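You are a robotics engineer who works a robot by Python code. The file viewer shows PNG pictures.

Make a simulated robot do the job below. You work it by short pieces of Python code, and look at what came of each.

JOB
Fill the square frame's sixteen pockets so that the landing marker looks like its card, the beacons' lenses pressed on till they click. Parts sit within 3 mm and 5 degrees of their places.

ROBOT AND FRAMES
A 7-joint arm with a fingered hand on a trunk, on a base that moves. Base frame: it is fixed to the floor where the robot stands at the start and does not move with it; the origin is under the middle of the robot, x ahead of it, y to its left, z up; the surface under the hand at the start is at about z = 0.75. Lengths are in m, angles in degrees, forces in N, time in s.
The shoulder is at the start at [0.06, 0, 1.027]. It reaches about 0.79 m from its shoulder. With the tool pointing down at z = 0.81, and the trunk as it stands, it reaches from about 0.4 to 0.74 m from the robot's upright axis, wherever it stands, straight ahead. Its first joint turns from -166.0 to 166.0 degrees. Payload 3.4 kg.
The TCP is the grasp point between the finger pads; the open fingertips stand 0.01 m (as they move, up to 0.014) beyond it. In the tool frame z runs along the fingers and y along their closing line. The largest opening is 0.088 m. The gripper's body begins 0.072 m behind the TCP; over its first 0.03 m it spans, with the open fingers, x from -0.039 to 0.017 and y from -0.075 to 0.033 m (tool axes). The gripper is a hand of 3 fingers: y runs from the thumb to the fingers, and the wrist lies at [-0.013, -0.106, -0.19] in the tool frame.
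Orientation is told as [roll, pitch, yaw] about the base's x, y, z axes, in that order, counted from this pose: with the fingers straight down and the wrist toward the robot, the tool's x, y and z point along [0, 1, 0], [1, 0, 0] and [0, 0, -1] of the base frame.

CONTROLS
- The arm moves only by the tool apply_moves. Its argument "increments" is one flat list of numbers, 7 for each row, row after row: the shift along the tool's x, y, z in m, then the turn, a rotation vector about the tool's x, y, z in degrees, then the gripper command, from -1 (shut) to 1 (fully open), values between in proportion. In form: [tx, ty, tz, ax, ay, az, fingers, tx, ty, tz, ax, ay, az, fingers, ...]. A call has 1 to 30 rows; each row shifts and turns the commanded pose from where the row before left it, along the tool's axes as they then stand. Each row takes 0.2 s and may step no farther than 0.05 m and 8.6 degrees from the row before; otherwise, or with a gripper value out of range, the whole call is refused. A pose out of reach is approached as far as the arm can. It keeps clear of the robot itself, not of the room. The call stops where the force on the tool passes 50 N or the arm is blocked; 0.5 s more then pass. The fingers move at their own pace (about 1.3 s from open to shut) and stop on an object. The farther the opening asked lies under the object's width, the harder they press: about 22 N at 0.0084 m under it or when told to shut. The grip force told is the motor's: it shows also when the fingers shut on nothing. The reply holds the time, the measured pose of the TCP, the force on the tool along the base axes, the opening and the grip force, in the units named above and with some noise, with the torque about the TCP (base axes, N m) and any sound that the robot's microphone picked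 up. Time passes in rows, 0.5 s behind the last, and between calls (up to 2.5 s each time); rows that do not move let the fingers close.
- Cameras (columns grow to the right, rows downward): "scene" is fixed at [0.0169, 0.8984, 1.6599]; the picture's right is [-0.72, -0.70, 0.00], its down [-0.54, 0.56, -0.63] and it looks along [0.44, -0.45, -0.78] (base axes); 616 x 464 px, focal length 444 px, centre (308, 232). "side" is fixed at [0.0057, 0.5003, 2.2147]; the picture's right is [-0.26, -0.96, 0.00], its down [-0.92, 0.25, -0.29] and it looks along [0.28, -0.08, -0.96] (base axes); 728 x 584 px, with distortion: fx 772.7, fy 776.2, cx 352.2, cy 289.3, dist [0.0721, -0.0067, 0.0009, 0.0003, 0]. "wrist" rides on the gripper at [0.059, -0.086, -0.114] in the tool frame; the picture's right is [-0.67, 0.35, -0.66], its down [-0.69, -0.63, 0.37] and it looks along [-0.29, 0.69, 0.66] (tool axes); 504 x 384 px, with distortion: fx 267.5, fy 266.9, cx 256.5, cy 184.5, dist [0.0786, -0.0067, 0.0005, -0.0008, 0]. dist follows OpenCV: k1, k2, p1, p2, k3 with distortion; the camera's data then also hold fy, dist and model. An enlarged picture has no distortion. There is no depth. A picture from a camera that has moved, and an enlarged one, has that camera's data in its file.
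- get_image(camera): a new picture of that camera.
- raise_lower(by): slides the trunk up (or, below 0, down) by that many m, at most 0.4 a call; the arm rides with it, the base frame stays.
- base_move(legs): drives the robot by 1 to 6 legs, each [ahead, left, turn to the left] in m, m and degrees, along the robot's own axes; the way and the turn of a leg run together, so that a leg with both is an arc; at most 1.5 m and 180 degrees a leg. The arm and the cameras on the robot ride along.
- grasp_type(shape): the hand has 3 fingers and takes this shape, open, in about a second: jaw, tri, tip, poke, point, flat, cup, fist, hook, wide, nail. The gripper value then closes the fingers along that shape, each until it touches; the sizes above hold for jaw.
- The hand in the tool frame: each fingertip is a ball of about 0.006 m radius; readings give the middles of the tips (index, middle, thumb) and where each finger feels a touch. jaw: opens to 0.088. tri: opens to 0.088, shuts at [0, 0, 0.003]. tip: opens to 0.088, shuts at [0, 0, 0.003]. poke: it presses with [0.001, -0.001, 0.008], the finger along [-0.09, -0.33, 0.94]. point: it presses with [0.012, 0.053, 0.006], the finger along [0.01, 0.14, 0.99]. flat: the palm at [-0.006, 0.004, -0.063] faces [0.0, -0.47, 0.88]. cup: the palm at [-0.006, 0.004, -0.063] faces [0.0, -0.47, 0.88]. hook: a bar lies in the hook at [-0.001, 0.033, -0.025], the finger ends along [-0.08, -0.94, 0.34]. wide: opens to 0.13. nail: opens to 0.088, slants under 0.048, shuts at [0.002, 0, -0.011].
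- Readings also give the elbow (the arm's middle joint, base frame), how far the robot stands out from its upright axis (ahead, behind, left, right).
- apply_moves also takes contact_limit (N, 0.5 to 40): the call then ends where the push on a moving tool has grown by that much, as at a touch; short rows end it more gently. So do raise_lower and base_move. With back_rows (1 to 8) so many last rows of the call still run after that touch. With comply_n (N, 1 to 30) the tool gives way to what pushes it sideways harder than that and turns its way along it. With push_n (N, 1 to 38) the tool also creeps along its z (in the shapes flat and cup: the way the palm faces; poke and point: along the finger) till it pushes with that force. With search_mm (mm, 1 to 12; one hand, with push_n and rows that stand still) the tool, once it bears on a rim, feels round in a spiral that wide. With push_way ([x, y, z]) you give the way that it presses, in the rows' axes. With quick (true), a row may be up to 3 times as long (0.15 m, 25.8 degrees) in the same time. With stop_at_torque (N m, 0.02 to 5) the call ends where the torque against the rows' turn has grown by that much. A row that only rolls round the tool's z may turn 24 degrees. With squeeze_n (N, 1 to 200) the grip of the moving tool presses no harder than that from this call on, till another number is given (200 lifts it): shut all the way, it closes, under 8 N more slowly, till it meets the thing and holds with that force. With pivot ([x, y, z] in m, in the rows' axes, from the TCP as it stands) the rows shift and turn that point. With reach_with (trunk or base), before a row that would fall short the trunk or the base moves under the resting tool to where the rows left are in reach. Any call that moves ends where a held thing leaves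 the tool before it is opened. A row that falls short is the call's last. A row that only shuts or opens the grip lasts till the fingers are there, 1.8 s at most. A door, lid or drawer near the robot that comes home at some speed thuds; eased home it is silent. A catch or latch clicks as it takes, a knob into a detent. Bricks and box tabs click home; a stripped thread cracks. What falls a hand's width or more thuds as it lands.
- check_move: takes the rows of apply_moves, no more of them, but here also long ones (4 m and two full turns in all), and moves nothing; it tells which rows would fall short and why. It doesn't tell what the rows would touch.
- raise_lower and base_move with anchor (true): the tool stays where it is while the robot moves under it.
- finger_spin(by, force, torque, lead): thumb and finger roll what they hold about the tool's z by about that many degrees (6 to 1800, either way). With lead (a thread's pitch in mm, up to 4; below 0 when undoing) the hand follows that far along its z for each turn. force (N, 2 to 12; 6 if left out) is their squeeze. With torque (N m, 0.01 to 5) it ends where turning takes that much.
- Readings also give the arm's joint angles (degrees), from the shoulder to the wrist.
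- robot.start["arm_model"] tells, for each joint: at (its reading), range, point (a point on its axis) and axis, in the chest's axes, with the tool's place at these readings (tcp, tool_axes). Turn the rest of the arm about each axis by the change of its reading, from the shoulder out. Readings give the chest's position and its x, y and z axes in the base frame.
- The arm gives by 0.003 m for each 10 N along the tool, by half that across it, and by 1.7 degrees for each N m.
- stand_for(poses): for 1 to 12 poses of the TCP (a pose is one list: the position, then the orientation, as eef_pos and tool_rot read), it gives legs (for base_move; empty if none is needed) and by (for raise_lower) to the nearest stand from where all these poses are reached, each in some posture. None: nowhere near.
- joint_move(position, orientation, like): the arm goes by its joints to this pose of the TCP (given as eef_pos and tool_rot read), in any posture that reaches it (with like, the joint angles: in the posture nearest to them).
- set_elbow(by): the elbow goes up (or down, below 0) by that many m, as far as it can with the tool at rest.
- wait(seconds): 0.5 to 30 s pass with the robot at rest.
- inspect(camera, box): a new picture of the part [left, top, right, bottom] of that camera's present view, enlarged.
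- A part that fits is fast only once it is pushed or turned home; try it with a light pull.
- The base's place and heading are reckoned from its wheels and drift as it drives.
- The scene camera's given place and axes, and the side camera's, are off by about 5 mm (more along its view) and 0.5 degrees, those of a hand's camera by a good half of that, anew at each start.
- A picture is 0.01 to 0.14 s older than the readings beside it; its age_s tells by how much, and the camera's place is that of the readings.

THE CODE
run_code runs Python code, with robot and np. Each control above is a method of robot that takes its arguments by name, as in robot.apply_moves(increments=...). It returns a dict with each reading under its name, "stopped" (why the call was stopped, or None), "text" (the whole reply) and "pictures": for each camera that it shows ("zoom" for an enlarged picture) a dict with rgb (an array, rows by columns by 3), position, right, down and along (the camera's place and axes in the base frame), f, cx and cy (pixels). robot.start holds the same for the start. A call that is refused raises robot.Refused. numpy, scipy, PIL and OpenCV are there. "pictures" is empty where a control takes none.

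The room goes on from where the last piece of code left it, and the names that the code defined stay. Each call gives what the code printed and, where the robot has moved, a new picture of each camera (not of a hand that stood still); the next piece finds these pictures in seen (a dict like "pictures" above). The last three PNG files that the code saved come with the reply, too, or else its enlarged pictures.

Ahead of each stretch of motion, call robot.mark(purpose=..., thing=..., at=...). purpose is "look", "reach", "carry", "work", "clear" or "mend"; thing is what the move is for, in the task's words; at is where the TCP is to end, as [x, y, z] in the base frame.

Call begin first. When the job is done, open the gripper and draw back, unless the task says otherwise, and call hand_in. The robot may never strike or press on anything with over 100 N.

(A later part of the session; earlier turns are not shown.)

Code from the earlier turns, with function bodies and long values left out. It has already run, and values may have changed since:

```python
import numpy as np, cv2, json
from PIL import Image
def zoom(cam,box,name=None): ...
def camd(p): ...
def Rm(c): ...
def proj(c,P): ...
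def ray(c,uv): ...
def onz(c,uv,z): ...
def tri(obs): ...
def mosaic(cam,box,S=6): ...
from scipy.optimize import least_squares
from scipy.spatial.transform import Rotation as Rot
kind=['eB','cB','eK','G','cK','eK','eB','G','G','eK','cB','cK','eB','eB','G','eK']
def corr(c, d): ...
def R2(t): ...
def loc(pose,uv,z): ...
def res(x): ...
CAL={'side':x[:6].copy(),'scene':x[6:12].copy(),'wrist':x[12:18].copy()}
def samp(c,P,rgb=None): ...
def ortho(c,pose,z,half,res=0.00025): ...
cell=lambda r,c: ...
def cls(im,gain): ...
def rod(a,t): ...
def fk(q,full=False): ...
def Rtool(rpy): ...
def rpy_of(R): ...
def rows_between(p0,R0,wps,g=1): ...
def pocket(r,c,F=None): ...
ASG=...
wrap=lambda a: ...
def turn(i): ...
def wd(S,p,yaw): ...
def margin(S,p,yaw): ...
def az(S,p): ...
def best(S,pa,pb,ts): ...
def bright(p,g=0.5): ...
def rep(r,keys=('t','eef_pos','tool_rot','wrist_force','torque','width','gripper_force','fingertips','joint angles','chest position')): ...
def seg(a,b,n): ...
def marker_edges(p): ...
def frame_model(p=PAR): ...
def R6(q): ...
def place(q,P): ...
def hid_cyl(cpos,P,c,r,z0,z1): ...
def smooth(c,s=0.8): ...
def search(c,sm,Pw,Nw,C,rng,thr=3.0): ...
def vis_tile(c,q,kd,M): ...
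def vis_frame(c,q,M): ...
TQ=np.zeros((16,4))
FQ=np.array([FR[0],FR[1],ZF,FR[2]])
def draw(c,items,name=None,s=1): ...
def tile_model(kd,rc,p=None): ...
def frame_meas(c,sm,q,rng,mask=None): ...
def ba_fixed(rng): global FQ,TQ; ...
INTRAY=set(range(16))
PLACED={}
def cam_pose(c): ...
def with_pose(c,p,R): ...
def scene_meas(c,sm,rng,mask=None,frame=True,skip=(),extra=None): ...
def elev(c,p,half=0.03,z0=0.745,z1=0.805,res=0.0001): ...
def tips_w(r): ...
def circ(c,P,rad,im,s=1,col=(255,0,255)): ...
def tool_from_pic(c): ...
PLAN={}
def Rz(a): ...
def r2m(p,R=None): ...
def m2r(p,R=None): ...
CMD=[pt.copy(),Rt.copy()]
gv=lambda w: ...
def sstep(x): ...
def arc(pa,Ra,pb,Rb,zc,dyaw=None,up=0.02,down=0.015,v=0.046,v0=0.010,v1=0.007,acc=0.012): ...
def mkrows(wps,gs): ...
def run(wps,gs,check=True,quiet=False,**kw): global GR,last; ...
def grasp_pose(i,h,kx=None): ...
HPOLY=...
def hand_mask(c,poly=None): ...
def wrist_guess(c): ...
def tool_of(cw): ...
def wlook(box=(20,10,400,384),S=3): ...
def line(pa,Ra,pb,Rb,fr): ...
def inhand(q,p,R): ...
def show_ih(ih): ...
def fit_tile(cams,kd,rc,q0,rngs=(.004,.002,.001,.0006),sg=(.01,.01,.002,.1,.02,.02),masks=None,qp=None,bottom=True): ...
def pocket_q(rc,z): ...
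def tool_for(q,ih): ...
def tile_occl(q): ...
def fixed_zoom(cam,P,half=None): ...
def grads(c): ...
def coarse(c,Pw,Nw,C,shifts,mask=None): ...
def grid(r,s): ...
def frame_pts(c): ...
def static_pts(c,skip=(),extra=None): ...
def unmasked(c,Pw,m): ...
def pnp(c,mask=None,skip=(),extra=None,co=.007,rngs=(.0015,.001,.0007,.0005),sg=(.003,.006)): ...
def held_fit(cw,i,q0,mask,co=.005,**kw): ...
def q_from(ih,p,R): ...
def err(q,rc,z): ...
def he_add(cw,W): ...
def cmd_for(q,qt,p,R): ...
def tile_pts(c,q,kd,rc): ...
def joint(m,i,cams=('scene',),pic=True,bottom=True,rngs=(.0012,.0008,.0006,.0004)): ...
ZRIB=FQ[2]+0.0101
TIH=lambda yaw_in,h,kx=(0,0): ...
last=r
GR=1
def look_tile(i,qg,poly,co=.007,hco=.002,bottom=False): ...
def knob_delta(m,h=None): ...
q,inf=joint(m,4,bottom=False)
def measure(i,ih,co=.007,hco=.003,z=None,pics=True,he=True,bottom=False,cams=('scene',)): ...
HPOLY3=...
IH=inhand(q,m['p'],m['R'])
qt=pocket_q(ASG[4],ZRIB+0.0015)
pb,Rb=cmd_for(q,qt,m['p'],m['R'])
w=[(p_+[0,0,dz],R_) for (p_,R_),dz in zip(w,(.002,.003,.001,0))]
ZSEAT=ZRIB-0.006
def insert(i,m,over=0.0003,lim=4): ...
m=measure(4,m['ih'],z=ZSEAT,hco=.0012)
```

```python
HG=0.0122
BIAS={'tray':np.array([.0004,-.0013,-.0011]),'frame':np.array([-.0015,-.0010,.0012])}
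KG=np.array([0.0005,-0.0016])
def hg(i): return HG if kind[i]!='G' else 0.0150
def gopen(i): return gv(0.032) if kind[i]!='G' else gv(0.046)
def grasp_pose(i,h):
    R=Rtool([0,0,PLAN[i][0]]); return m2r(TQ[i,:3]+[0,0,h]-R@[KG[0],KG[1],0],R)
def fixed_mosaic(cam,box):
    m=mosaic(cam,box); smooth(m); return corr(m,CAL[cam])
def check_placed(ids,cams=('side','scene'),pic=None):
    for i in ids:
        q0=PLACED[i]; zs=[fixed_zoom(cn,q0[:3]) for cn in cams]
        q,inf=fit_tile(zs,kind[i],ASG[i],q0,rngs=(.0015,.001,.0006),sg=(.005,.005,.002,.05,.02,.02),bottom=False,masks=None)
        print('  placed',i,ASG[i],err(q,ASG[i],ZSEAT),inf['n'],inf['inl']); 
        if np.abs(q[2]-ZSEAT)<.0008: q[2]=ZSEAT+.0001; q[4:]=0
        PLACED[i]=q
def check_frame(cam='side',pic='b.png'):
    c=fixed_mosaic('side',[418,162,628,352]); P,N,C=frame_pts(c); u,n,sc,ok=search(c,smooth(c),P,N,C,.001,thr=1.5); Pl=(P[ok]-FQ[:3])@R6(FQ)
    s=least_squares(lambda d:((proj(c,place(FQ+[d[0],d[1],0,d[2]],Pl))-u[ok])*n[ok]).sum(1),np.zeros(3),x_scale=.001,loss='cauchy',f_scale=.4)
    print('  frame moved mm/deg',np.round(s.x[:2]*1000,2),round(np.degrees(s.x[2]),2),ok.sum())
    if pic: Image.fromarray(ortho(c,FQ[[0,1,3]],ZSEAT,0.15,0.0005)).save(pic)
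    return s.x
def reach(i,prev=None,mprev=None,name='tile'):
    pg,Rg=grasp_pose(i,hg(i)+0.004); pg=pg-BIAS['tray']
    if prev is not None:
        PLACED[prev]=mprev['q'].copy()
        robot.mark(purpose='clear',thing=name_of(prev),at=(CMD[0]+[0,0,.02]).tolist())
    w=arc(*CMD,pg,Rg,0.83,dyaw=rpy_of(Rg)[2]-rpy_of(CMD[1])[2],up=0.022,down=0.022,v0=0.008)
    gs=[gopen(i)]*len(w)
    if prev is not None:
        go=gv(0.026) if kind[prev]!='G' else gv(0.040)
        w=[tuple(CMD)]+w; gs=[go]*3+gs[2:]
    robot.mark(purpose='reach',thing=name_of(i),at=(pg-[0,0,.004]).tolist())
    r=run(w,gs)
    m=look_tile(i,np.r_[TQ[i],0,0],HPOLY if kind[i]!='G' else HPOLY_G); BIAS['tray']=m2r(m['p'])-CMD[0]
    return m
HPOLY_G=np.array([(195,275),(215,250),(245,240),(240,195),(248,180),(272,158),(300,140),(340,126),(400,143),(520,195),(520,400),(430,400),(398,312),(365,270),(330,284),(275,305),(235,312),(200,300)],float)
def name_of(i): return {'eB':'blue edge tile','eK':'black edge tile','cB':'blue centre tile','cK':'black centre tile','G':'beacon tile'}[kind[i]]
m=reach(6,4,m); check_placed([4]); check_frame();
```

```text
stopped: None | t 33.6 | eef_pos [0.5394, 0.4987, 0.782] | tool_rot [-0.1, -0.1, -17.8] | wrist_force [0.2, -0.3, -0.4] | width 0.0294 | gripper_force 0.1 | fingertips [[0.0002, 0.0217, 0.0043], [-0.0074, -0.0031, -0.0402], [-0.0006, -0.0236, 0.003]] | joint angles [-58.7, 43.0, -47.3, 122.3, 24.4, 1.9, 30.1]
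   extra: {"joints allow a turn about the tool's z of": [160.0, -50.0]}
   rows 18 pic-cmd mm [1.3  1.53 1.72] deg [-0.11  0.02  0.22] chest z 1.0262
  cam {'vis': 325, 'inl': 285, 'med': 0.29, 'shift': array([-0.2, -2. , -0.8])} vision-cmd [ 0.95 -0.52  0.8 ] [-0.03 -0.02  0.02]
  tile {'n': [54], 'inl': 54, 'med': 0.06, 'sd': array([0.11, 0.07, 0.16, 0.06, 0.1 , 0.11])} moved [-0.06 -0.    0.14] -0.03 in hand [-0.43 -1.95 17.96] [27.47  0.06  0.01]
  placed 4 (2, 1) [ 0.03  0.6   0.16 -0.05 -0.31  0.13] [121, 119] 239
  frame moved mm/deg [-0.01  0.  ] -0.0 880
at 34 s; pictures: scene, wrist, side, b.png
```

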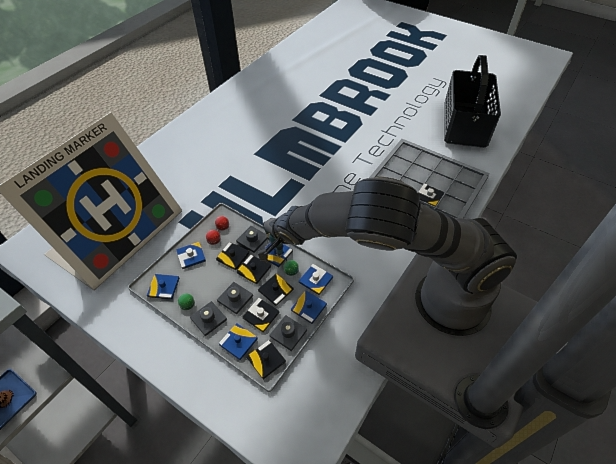

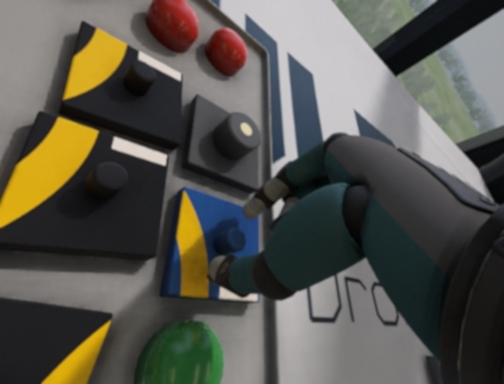

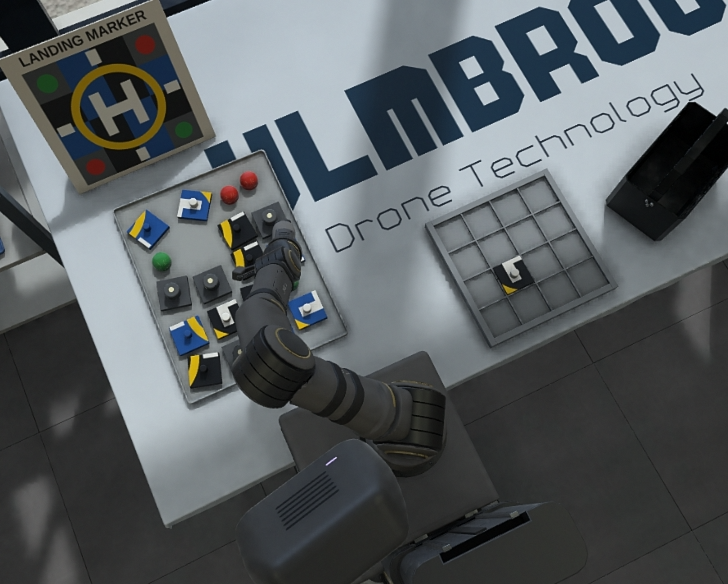

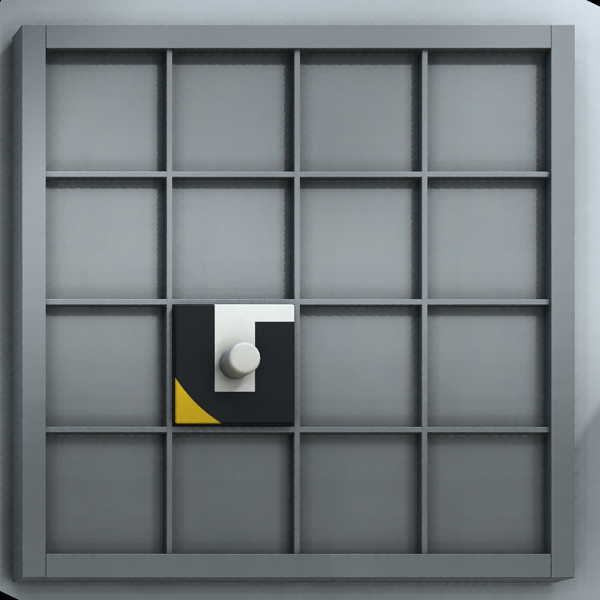

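```python
HG=0.0125
def pinch(i,m):
    ih=m['ih']; h=hg(i); k=ih[0]-ih[1][:,2]*0+ih[1][:,2]*(h-0.003)
    d=CMD[1]@(k-[KG[0],KG[1],0.003]); pb=CMD[0]+d
    w=[(CMD[0]+d*[1,1,.65],CMD[1]),(pb,CMD[1]),(pb,CMD[1])]
    r=run(w,[GR,GR,-1],squeeze_n=6)
    ih0=(ih[0]-CMD[1].T@d,ih[1])
    return measure(i,ih0,co=.004,hco=.002,cams=(),pics=False)
HOV=0.007
def carry(i,m):
    ih=m['ih']; pb,Rb=m2r(*tool_for(pocket_q(ASG[i],ZRIB+HOV),ih)); pb=pb-BIAS['frame']
    w=arc(*CMD,pb,Rb,0.835,dyaw=PLAN[i][1],up=0.03,down=0.022,v0=0.006)
    robot.mark(purpose='carry',thing=name_of(i),at=(pb-[0,0,HOV+.006]).tolist())
    r=run(w,-1); INTRAY.discard(i)
    m=measure(i,ih,z=ZRIB,hco=.002); BIAS['frame']=m2r(m['p'])-CMD[0]
    return m
m=pinch(6,m)
assert last['touch'][0] and last['touch'][2] and abs(m['ih'][0][0]-0.0006)<0.0015
m=carry(6,m)
```

```text
stopped: None | t 36.1 | eef_pos [0.539, 0.4963, 0.7755] | tool_rot [-0.1, -0.1, -17.8] | wrist_force [-0.6, 0.4, 0.4] | width 0.0068 | gripper_force 3.1 | fingertips [[0.0006, 0.0092, 0.0036], [-0.0069, -0.0032, -0.0448], [-0.0005, -0.0135, 0.0023]] | joint angles [-57.5, 43.5, -46.0, 122.3, 24.5, 0.8, 30.1]
   extra: {'touch': [[0.0016, 0.0056, 0.0042], None, [0.001, -0.0098, 0.0027]], "joints allow a turn about the tool's z of": [170.0, -50.0]}
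   rows 3 pic-cmd mm [0.6  1.1  1.47] deg [-0.1   0.1   0.18] chest z 1.0262
  cam {'vis': 322, 'inl': 290, 'med': 0.3, 'shift': array([ 0.1, -2.6, -1. ])} vision-cmd [ 0.73 -1.64  0.61] [-0.07 -0.01  0.02]
  tile {'n': [73], 'inl': 73, 'med': 0.05, 'sd': array([0.2 , 0.09, 0.2 , 0.12, 0.25, 0.25])} in hand [ 2.18 -1.45 12.1 ] [29.82  0.41 -0.1 ]
Traceback (most recent call last):
  File "code38", line 19, in <module>
    assert last['touch'][0] and last['touch'][2] and abs(m['ih'][0][0]-0.0006)<0.0015
           ^^^^^^^^^^^^^^^^^^^^^^^^^^^^^^^^^^^^^^^^^^^^^^^^^^^^^^^^^^^^^^^^^^^^^^^^^^
AssertionError
at 36 s; pictures: scene, wrist, side, 383_zoom.png, 384_zoom.png, 385_zoom.png
```

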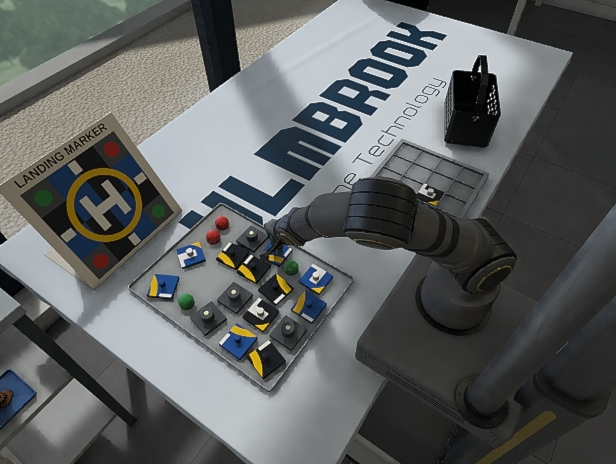

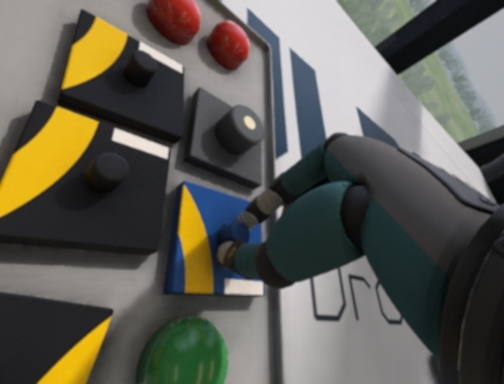

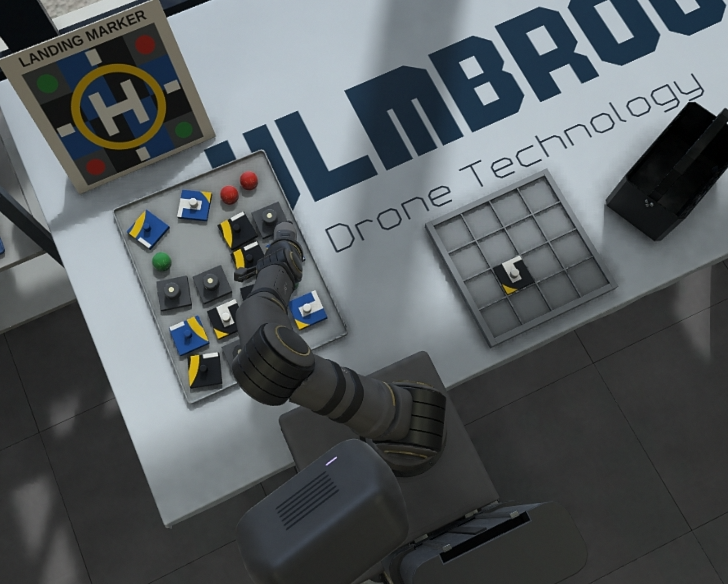

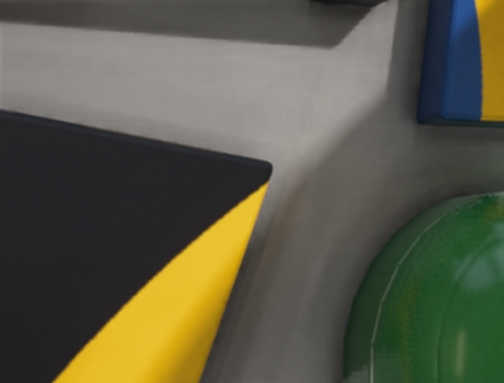

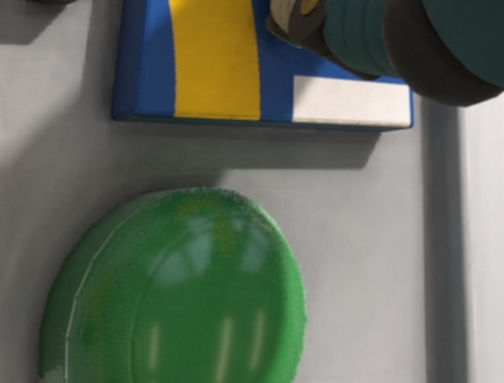

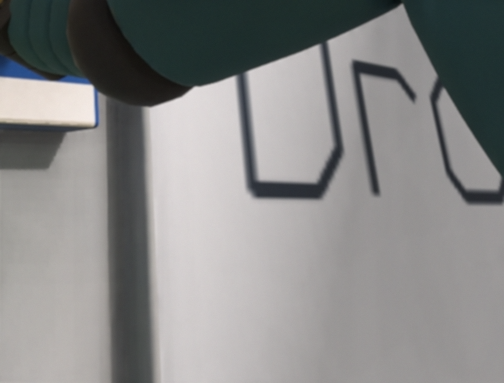

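```python
m=measure(6,m['ih'],co=.002,hco=.001,cams=('scene',),pics=True,he=False)
r=robot.check_move(increments=[0,0,0,0,0,0,-1]); print(r['text']); print(CMD[1])
```

```text
cam {'vis': 322, 'inl': 287, 'med': 0.31, 'shift': array([ 0.1, -2.6, -1. ])} vision-cmd [ 0.73 -1.64  0.61] [-0.08 -0.01  0.03]
  tile {'n': [73, 91], 'inl': 161, 'med': 0.1, 'sd': array([0.08, 0.07, 0.13, 0.05, 0.08, 0.1 ])} in hand [ 2.24 -1.6  11.93] [29.83  0.51  0.03]
every row is in reach
fingertips at the last pose, as now bent (base frame): [[0.547, 0.495, 0.772], [0.533, 0.491, 0.821], [0.526, 0.501, 0.773]]
[[ 0.3074  0.9516  0.    ]
 [ 0.9516 -0.3074  0.    ]
 [ 0.      0.     -1.    ]]
at 36 s; pictures: scene, wrist, side, a.png
```

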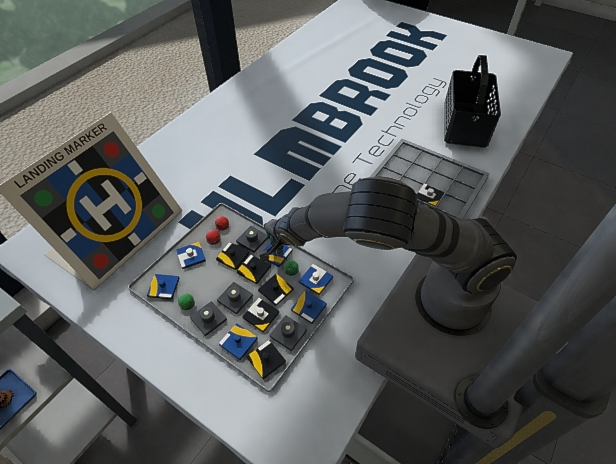

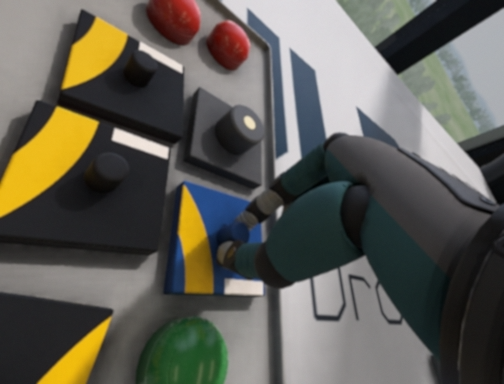

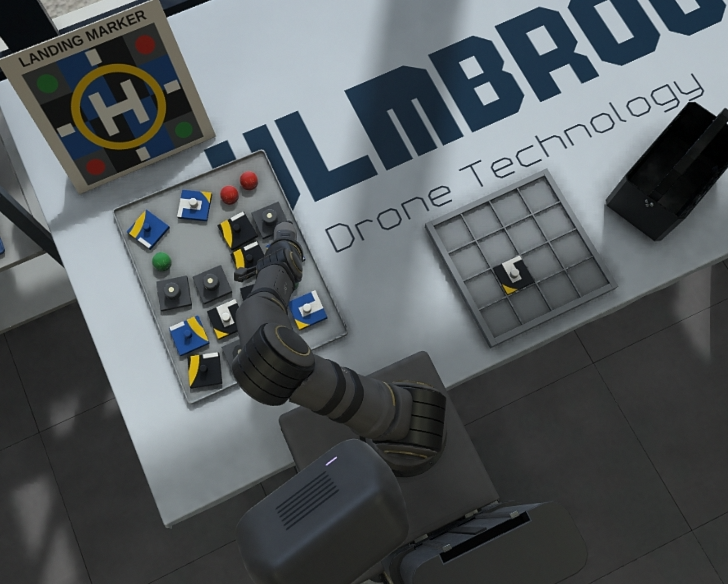

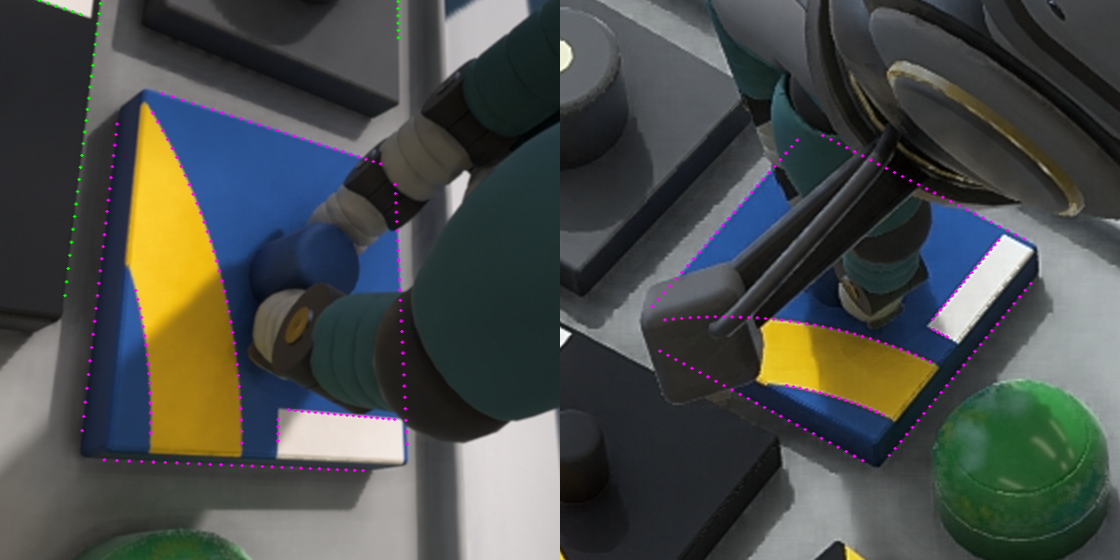

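```python
m=carry(6,m)
```

```text
stopped: None | t 41.2 | eef_pos [0.4643, -0.038, 0.7974] | tool_rot [0.0, -0.3, -19.5] | wrist_force [-0.5, -0.1, -1.4] | width 0.0078 | gripper_force 3.3 | fingertips [[0.0006, 0.0092, 0.0036], [-0.0067, -0.0029, -0.045], [-0.0005, -0.0135, 0.0023]] | joint angles [94.5, 51.7, 33.6, 89.3, 4.5, 17.8, -53.1]
   extra: {'touch': [[0.0022, 0.005, 0.0039], None, [0.0018, -0.0085, 0.0027]], "joints allow a turn about the tool's z of": [140.0, -60.0]}
   rows 19 pic-cmd mm [1.44 1.3  2.44] deg [-0.04  0.29 -0.09] chest z 1.0264
  cam {'vis': 218, 'inl': 195, 'med': 0.24, 'shift': array([-2.7, -3. , -2.2])} vision-cmd [-0.86 -1.43  0.19] [ 0.14  0.05 -0.17]
  tile {'n': [72, 109], 'inl': 177, 'med': 0.1, 'sd': array([0.03, 0.03, 0.05, 0.06, 0.07, 0.1 ])} in hand [ 3.04 -1.46 12.55] [29.19 -0.34 -1.18]
  off pocket [ 1.04  0.3   5.38 -0.81 -1.29 -0.35]
at 41 s; pictures: scene, wrist, side, a.png
```

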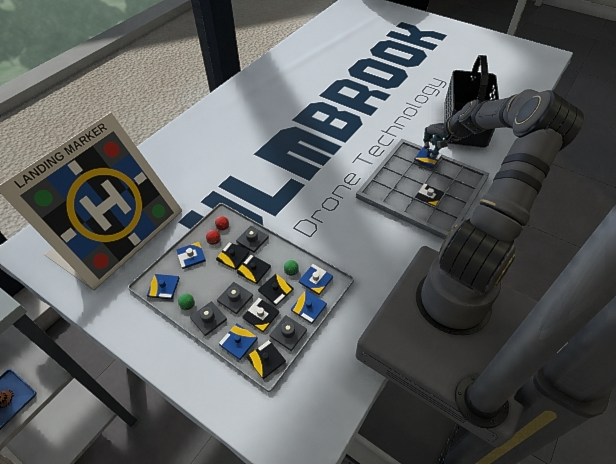

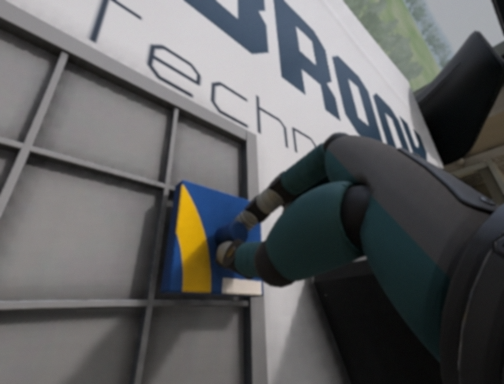

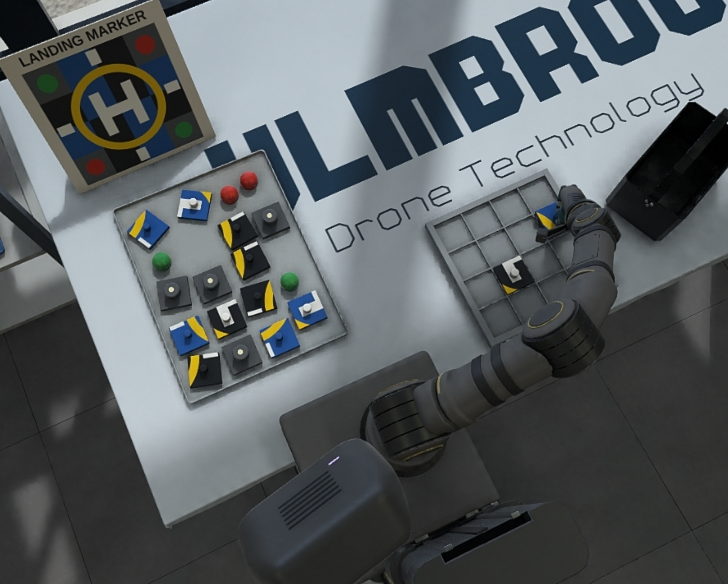

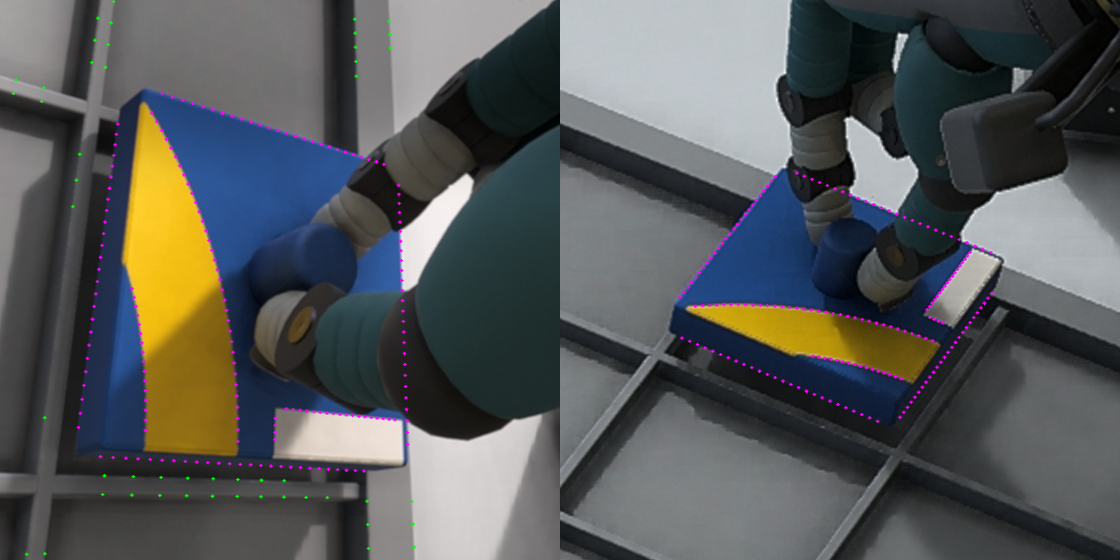

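```python
m['q'][:3]+=m['R']@[0.0002,0,0]
r=insert(6,m); m=measure(6,m['ih'],z=ZSEAT,hco=.0015)
```

```text
stopped: None | t 42.6 | eef_pos [0.4634, -0.0394, 0.7861] | tool_rot [0.9, 0.5, -18.4] | wrist_force [0.0, 0.2, -0.8] | width 0.0087 | gripper_force 3.0 | fingertips [[0.0006, 0.0092, 0.0036], [-0.0062, -0.0028, -0.0453], [0.0011, -0.0125, 0.002]] | joint angles [94.6, 54.3, 33.7, 87.0, 4.0, 19.6, -54.3]
   extra: {'touch': [[0.0025, 0.0043, 0.0035], None, [0.0017, -0.0086, 0.0031]], "joints allow a turn about the tool's z of": [140.0, -60.0]}
   rows 5 pic-cmd mm [0.92 1.31 2.45] deg [-0.17  0.27  0.22] chest z 1.0264
  cam {'vis': 196, 'inl': 181, 'med': 0.19, 'shift': array([-2. , -3.2, -0.6])} vision-cmd [-0.81 -1.69  1.84] [0.02 0.02 0.08]
  tile {'n': [74, 108], 'inl': 181, 'med': 0.08, 'sd': array([0.04, 0.03, 0.05, 0.05, 0.07, 0.09])} in hand [ 3.28 -1.33 12.27] [28.46  1.66 -1.12]
  off pocket [ 0.17 -0.29  1.62 -0.48  0.58  1.85]
at 43 s; pictures: scene, wrist, side, a.png
```

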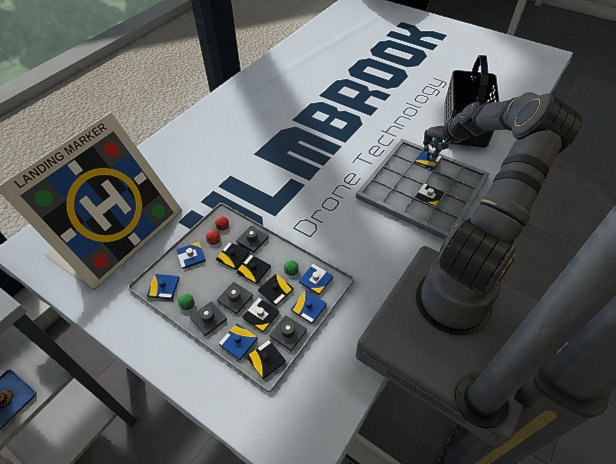

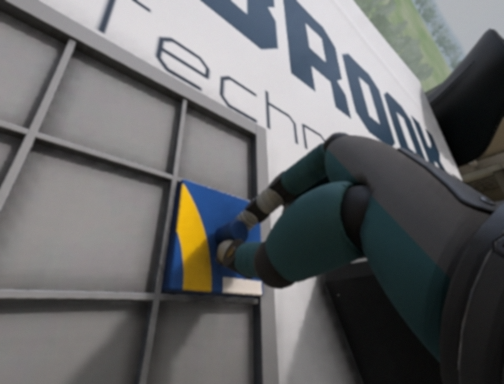

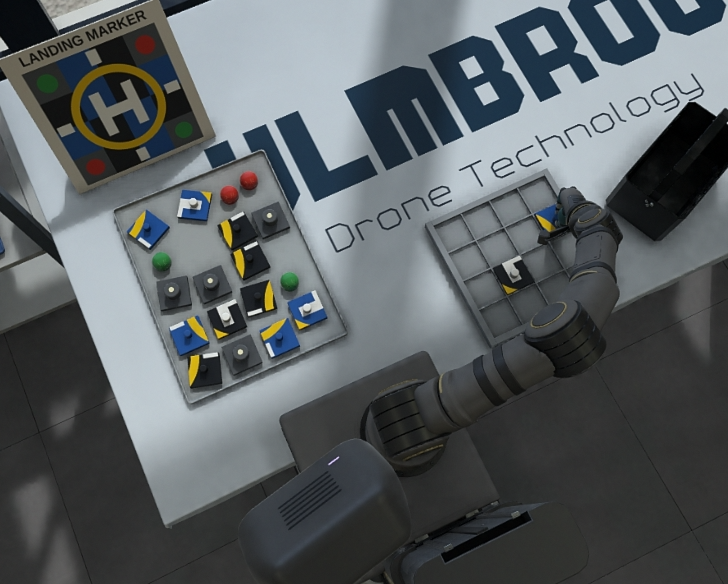

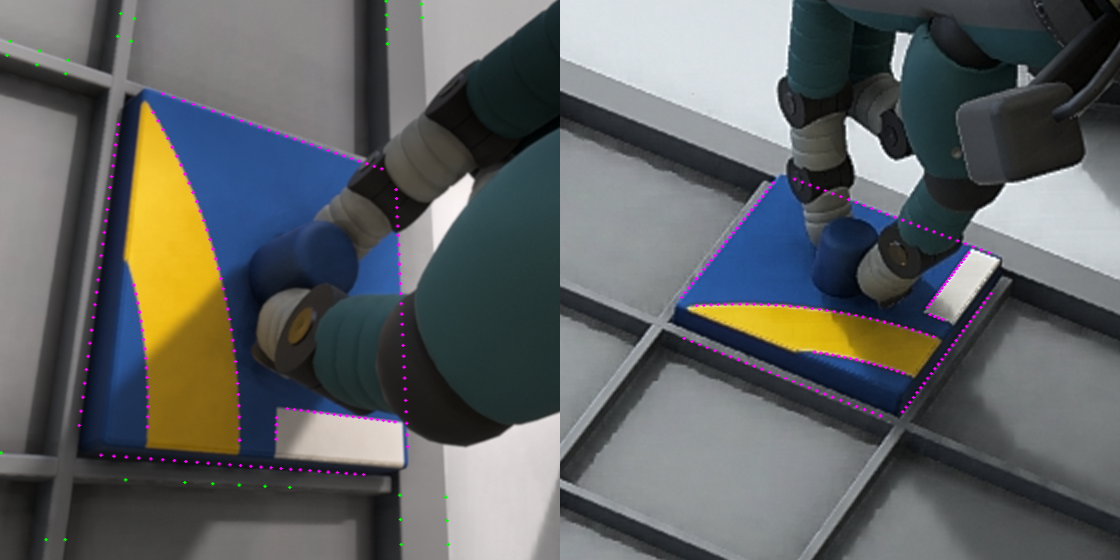

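```python
def release_rows(prev,mprev):
    dz=mprev['q'][2]-ZSEAT-0.0002; assert dz<0.003,dz
    PLACED[prev]=np.r_[mprev['q'][:2],ZSEAT+.0001,mprev['q'][3],0,0]
    go=gv(0.026) if kind[prev]!='G' else gv(0.040); w=[];gs=[]; s=tuple(CMD)
    if dz>0.0005: s=(CMD[0]-[0,0,dz],CMD[1]); w.append(s); gs.append(-1)
    w.append(s); gs.append(go)
    return w,gs,s,go
def reach(i,prev=None,mprev=None):
    pg,Rg=grasp_pose(i,hg(i)+0.003); pg=pg-BIAS['tray']
    w0,g0,s,go=release_rows(prev,mprev)
    w=arc(*s,pg,Rg,0.83,dyaw=rpy_of(Rg)[2]-rpy_of(CMD[1])[2],up=0.022,down=0.022,v0=0.008)
    gs=[go]*2+[gopen(i)]*(len(w)-2)
    robot.mark(purpose='reach',thing=name_of(i),at=(pg-[0,0,.003]).tolist())
    r=run(w0+w,g0+gs)
    m=look_tile(i,np.r_[TQ[i],0,0],HPOLY if kind[i]!='G' else HPOLY_G); BIAS['tray']=m2r(m['p'])-CMD[0]
    check_placed([prev]); check_frame()
    return m
m=reach(5,6,m)
```

```text
stopped: None | t 49.5 | eef_pos [0.5412, 0.5686, 0.7803] | tool_rot [-0.1, 0.3, -16.0] | wrist_force [-0.7, -0.3, 0.1] | width 0.0285 | gripper_force 0.1 | fingertips [[0.0003, 0.0217, 0.0039], [-0.0069, -0.003, -0.0406], [0.0003, -0.0224, 0.0028]] | joint angles [-67.2, 49.3, -49.0, 113.5, 16.9, 10.1, 46.0]
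   extra: {"joints allow a turn about the tool's z of": [150.0, -60.0]}
   rows 23 pic-cmd mm [0.91 1.74 3.  ] deg [-0.11  0.2   0.12] chest z 1.0267
  cam {'vis': 277, 'inl': 238, 'med': 0.22, 'shift': array([-0.8, -2.2, -0.8])} vision-cmd [ 0.23 -0.25  2.09] [0.06 0.09 0.02]
  tile {'n': [69], 'inl': 67, 'med': 0.09, 'sd': array([0.14, 0.09, 0.17, 0.06, 0.1 , 0.11])} moved [-0.17  0.16  0.49] 0.07 in hand [ 0.54 -1.01 16.3 ] [28.68 -0.05 -0.05]
  placed 6 (1, 3) [ 0.38 -0.34  0.11 -0.11 -0.08  0.3 ] [123, 118] 239
  frame moved mm/deg [-0.01 -0.  ] -0.0 804
at 49 s; pictures: scene, wrist, side, b.png
```

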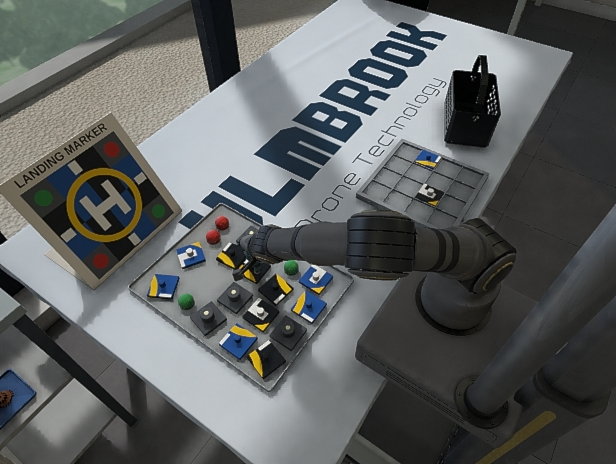

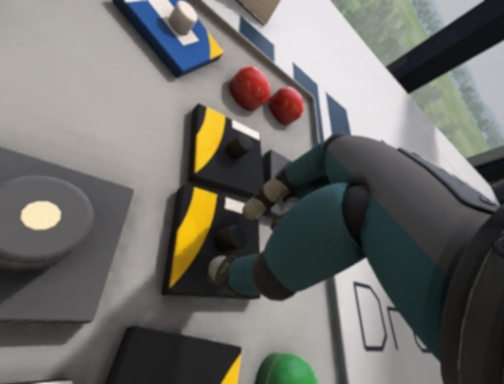

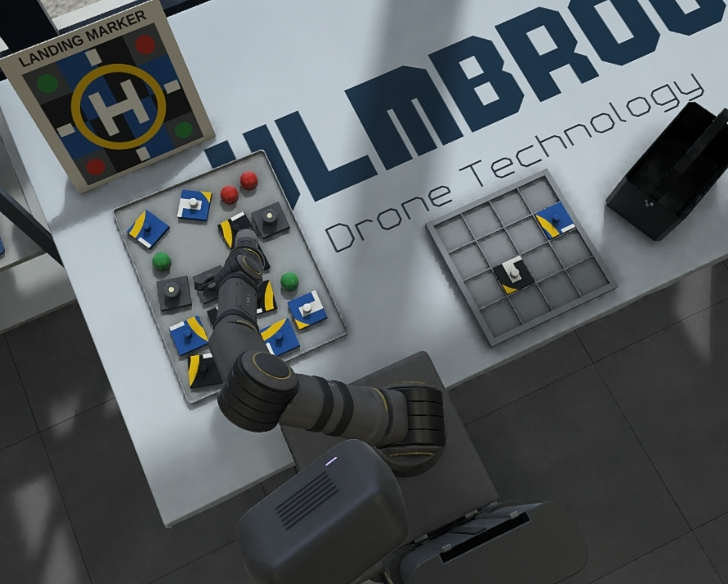

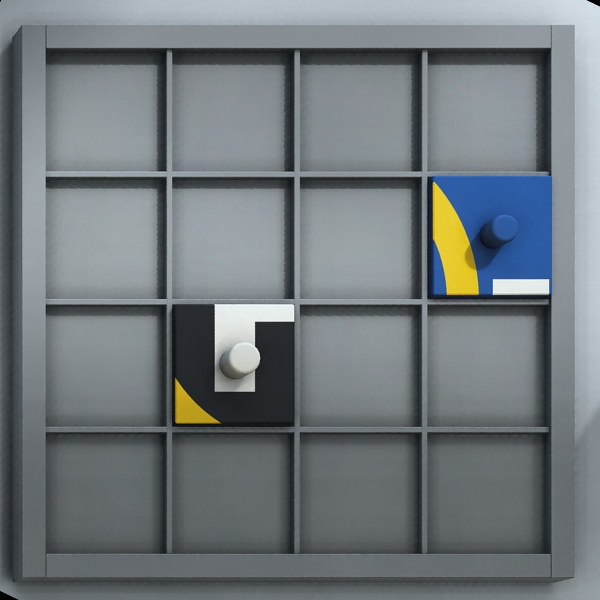

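```python
KG=np.array([0.0002,-0.0015])
SETTLE={'tray':[],'frame':[]}
def pinch(i,m,ant=np.zeros(3)):
    ih=m['ih']; h=hg(i); k=ih[0]+ih[1][:,2]*(h-0.003)
    d=CMD[1]@(k-[KG[0],KG[1],0.003]); pb=CMD[0]+d-ant; b0=m2r(m['p'])-CMD[0]; j0=np.array(last['joint angles'])
    w=[(CMD[0]+(d-ant)*[1,1,.65],CMD[1]),(pb,CMD[1]),(pb,CMD[1])]
    r=run(w,[GR,GR,-1],squeeze_n=6)
    m2=measure(i,(ih[0]-CMD[1].T@d,ih[1]),co=.004,hco=.002,cams=('scene',),pics=True)
    SETTLE['tray'].append(m2r(m2['p'])-CMD[0]-b0); print('  settled by',np.round(SETTLE['tray'][-1]*1000,2),'joints',np.array(last['joint angles'])-j0)
    return m2
def good(m,lim=.0019): return bool(last.get('touch') and last['touch'][0] and last['touch'][2] and abs(m['ih'][0][0]-0.0002)<lim)
m=pinch(5,m,ant=np.array([0,-.0008,0]))
assert good(m)
m=carry(5,m)
```

```text
stopped: None | t 51.6 | eef_pos [0.5411, 0.5691, 0.7751] | tool_rot [-0.2, 0.3, -16.0] | wrist_force [0.1, -0.5, 0.1] | width 0.0064 | gripper_force 6.1 | fingertips [[0.0009, 0.0083, 0.0038], [-0.0067, -0.0029, -0.044], [-0.0004, -0.0141, 0.0021]] | joint angles [-66.6, 50.1, -48.3, 113.0, 17.1, 9.7, 46.1]
   extra: {'touch': [[0.0014, 0.004, 0.0044], None, [-0.0004, -0.0105, 0.0014]], "joints allow a turn about the tool's z of": [150.0, -60.0]}
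   rows 3 pic-cmd mm [2.33 1.12 3.63] deg [-0.2   0.29  0.08] chest z 1.0267
  cam {'vis': 271, 'inl': 228, 'med': 0.24, 'shift': array([-2.2, -2.8, -2.3])} vision-cmd [ 0.47 -1.25  1.22] [0.05 0.09 0.02]
  tile {'n': [74, 64], 'inl': 132, 'med': 0.13, 'sd': array([0.1 , 0.06, 0.11, 0.05, 0.12, 0.21])} in hand [ 0.21 -2.81 11.36] [30.35 -0.44  0.43]
  settled by [ 0.24 -1.   -0.88] joints [ 0.6  0.8  0.7 -0.5  0.2 -0.4  0.1]
stopped: None | t 57.3 | eef_pos [0.4013, -0.0494, 0.7996] | tool_rot [-0.3, 0.5, -19.7] | wrist_force [0.3, -0.4, 0.0] | width 0.0051 | gripper_force 6.1 | fingertips [[0.0014, 0.0075, 0.0036], [-0.0074, -0.0026, -0.0505], [0.0012, -0.0137, 0.0033]] | joint angles [106.2, 49.8, 37.7, 94.9, 4.1, 19.4, -59.6]
   extra: {'touch': [[0.001, 0.0038, 0.0047], None, [0.0008, -0.0096, 0.0029]], "joints allow a turn about the tool's z of": [160.0, -80.0]}
   rows 22 pic-cmd mm [0.74 0.13 3.51] deg [-0.02  0.09  0.04] chest z 1.0272
  cam {'vis': 307, 'inl': 282, 'med': 0.16, 'shift': array([-3.4, -3. , -1.4])} vision-cmd [-2.32 -2.22  1.79] [ 0.27 -0.04  0.08]
  tile {'n': [76, 97], 'inl': 169, 'med': 0.16, 'sd': array([0.04, 0.03, 0.05, 0.04, 0.06, 0.11])} in hand [ 1.16 -2.83 12.49] [27.94  1.66  0.9 ]
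  off pocket [-1.16  0.16  7.47 -2.32  1.42  1.77]
at 57 s; pictures: scene, wrist, side, a.png
```

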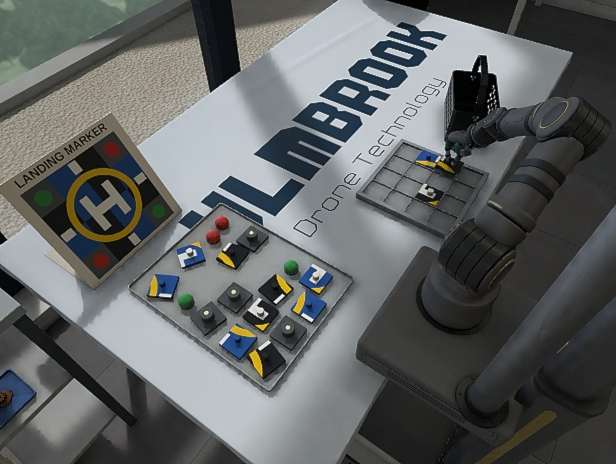

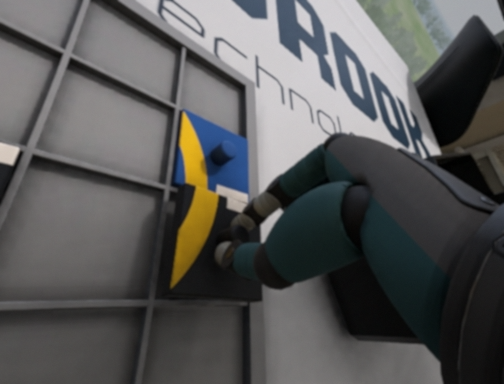

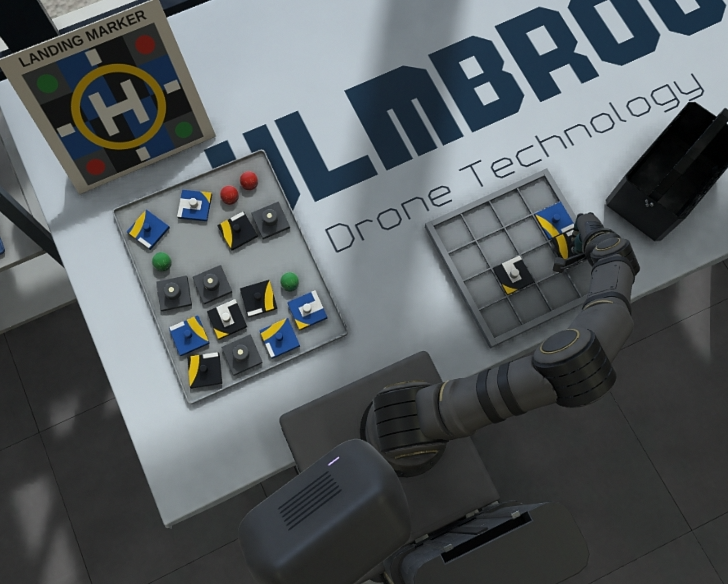

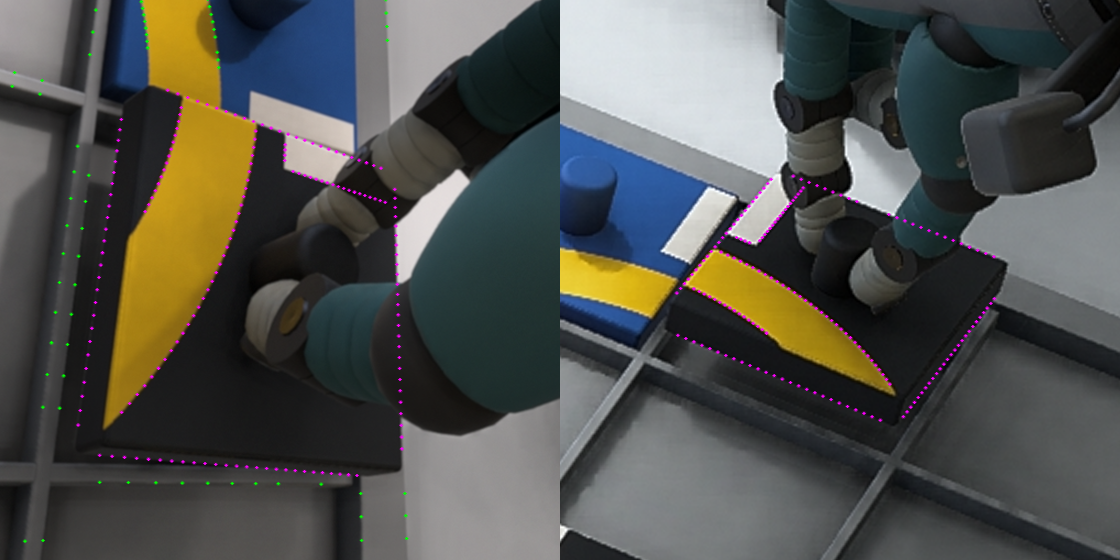

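```python
def insert(i,m,over=0.0005,lim=4,ant=np.zeros(3)):
    z0=m['q'][2]; zs_=[z for z in (ZRIB+.005,ZRIB+.003,ZRIB+.0005) if z<z0-.0005] or [z0]
    pb,Rb=cmd_for(m['q'],pocket_q(ASG[i],ZSEAT-over),m['p'],m['R']); pb=pb-ant; b0=m2r(m['p'])-CMD[0]; j0=np.array(last['joint angles'])
    zs_=zs_+[ZRIB-.003,ZSEAT-over]
    w=[(pb+[0,0,z-(ZSEAT-over)],Rb) for z in zs_]
    r=run(w,-1,contact_limit=lim)
    if r['stopped']: CMD[:]=[pb.copy(),Rb]
    m2=measure(i,m['ih'],z=ZSEAT,hco=.0015)
    if r['stopped']: CMD[0][2]=m2r(m2['p'])[2]-b0[2]
    else: SETTLE['frame'].append(m2r(m2['p'])-CMD[0]-b0); print('  settled by',np.round(SETTLE['frame'][-1]*1000,2),'joints',np.array(last['joint angles'])-j0)
    return m2
m=insert(5,m,ant=np.array([.0004,.0003,0]))
```

```text
stopped: stopped in row 5: the force on the tool changed by as much as was asked; the commanded pose now lies on the row's line, as far along as the tool got | t 59.1 | eef_pos [0.4029, -0.0488, 0.7865] | tool_rot [-1.1, -1.4, -17.4] | wrist_force [-0.2, 0.4, 0.3] | width 0.0055 | gripper_force 6.2 | fingertips [[0.0023, 0.0066, 0.0043], [-0.0074, -0.0026, -0.0505], [0.0014, -0.0143, 0.0028]] | joint angles [109.0, 53.3, 40.5, 95.2, 3.1, 17.3, -64.2]
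   extra: {'touch': [[0.0009, 0.0032, 0.0029], None, [0.0013, -0.0121, 0.0033]], "joints allow a turn about the tool's z of": [170.0, -80.0], 'stopped in row 5': "the force on the tool changed by as much as was asked; the commanded pose now lies on the row's line, as far along as the tool got"}
   rows 5 pic-cmd mm [1.53 0.91 4.31] deg [0.03 0.27 0.17] chest z 1.0272
  cam {'vis': 300, 'inl': 284, 'med': 0.15, 'shift': array([-2.9, -2.6, -0.9])} vision-cmd [-1.43 -1.77  3.46] [0.1  0.16 0.02]
  tile {'n': [73, 101], 'inl': 172, 'med': 0.14, 'sd': array([0.04, 0.03, 0.05, 0.04, 0.06, 0.11])} in hand [ 1.17 -3.65 12.29] [28.61  0.76  1.25]
  off pocket [-0.33  0.37  1.35  0.6  -0.11 -0.78]
at 59 s; pictures: scene, wrist, side, a.png
```

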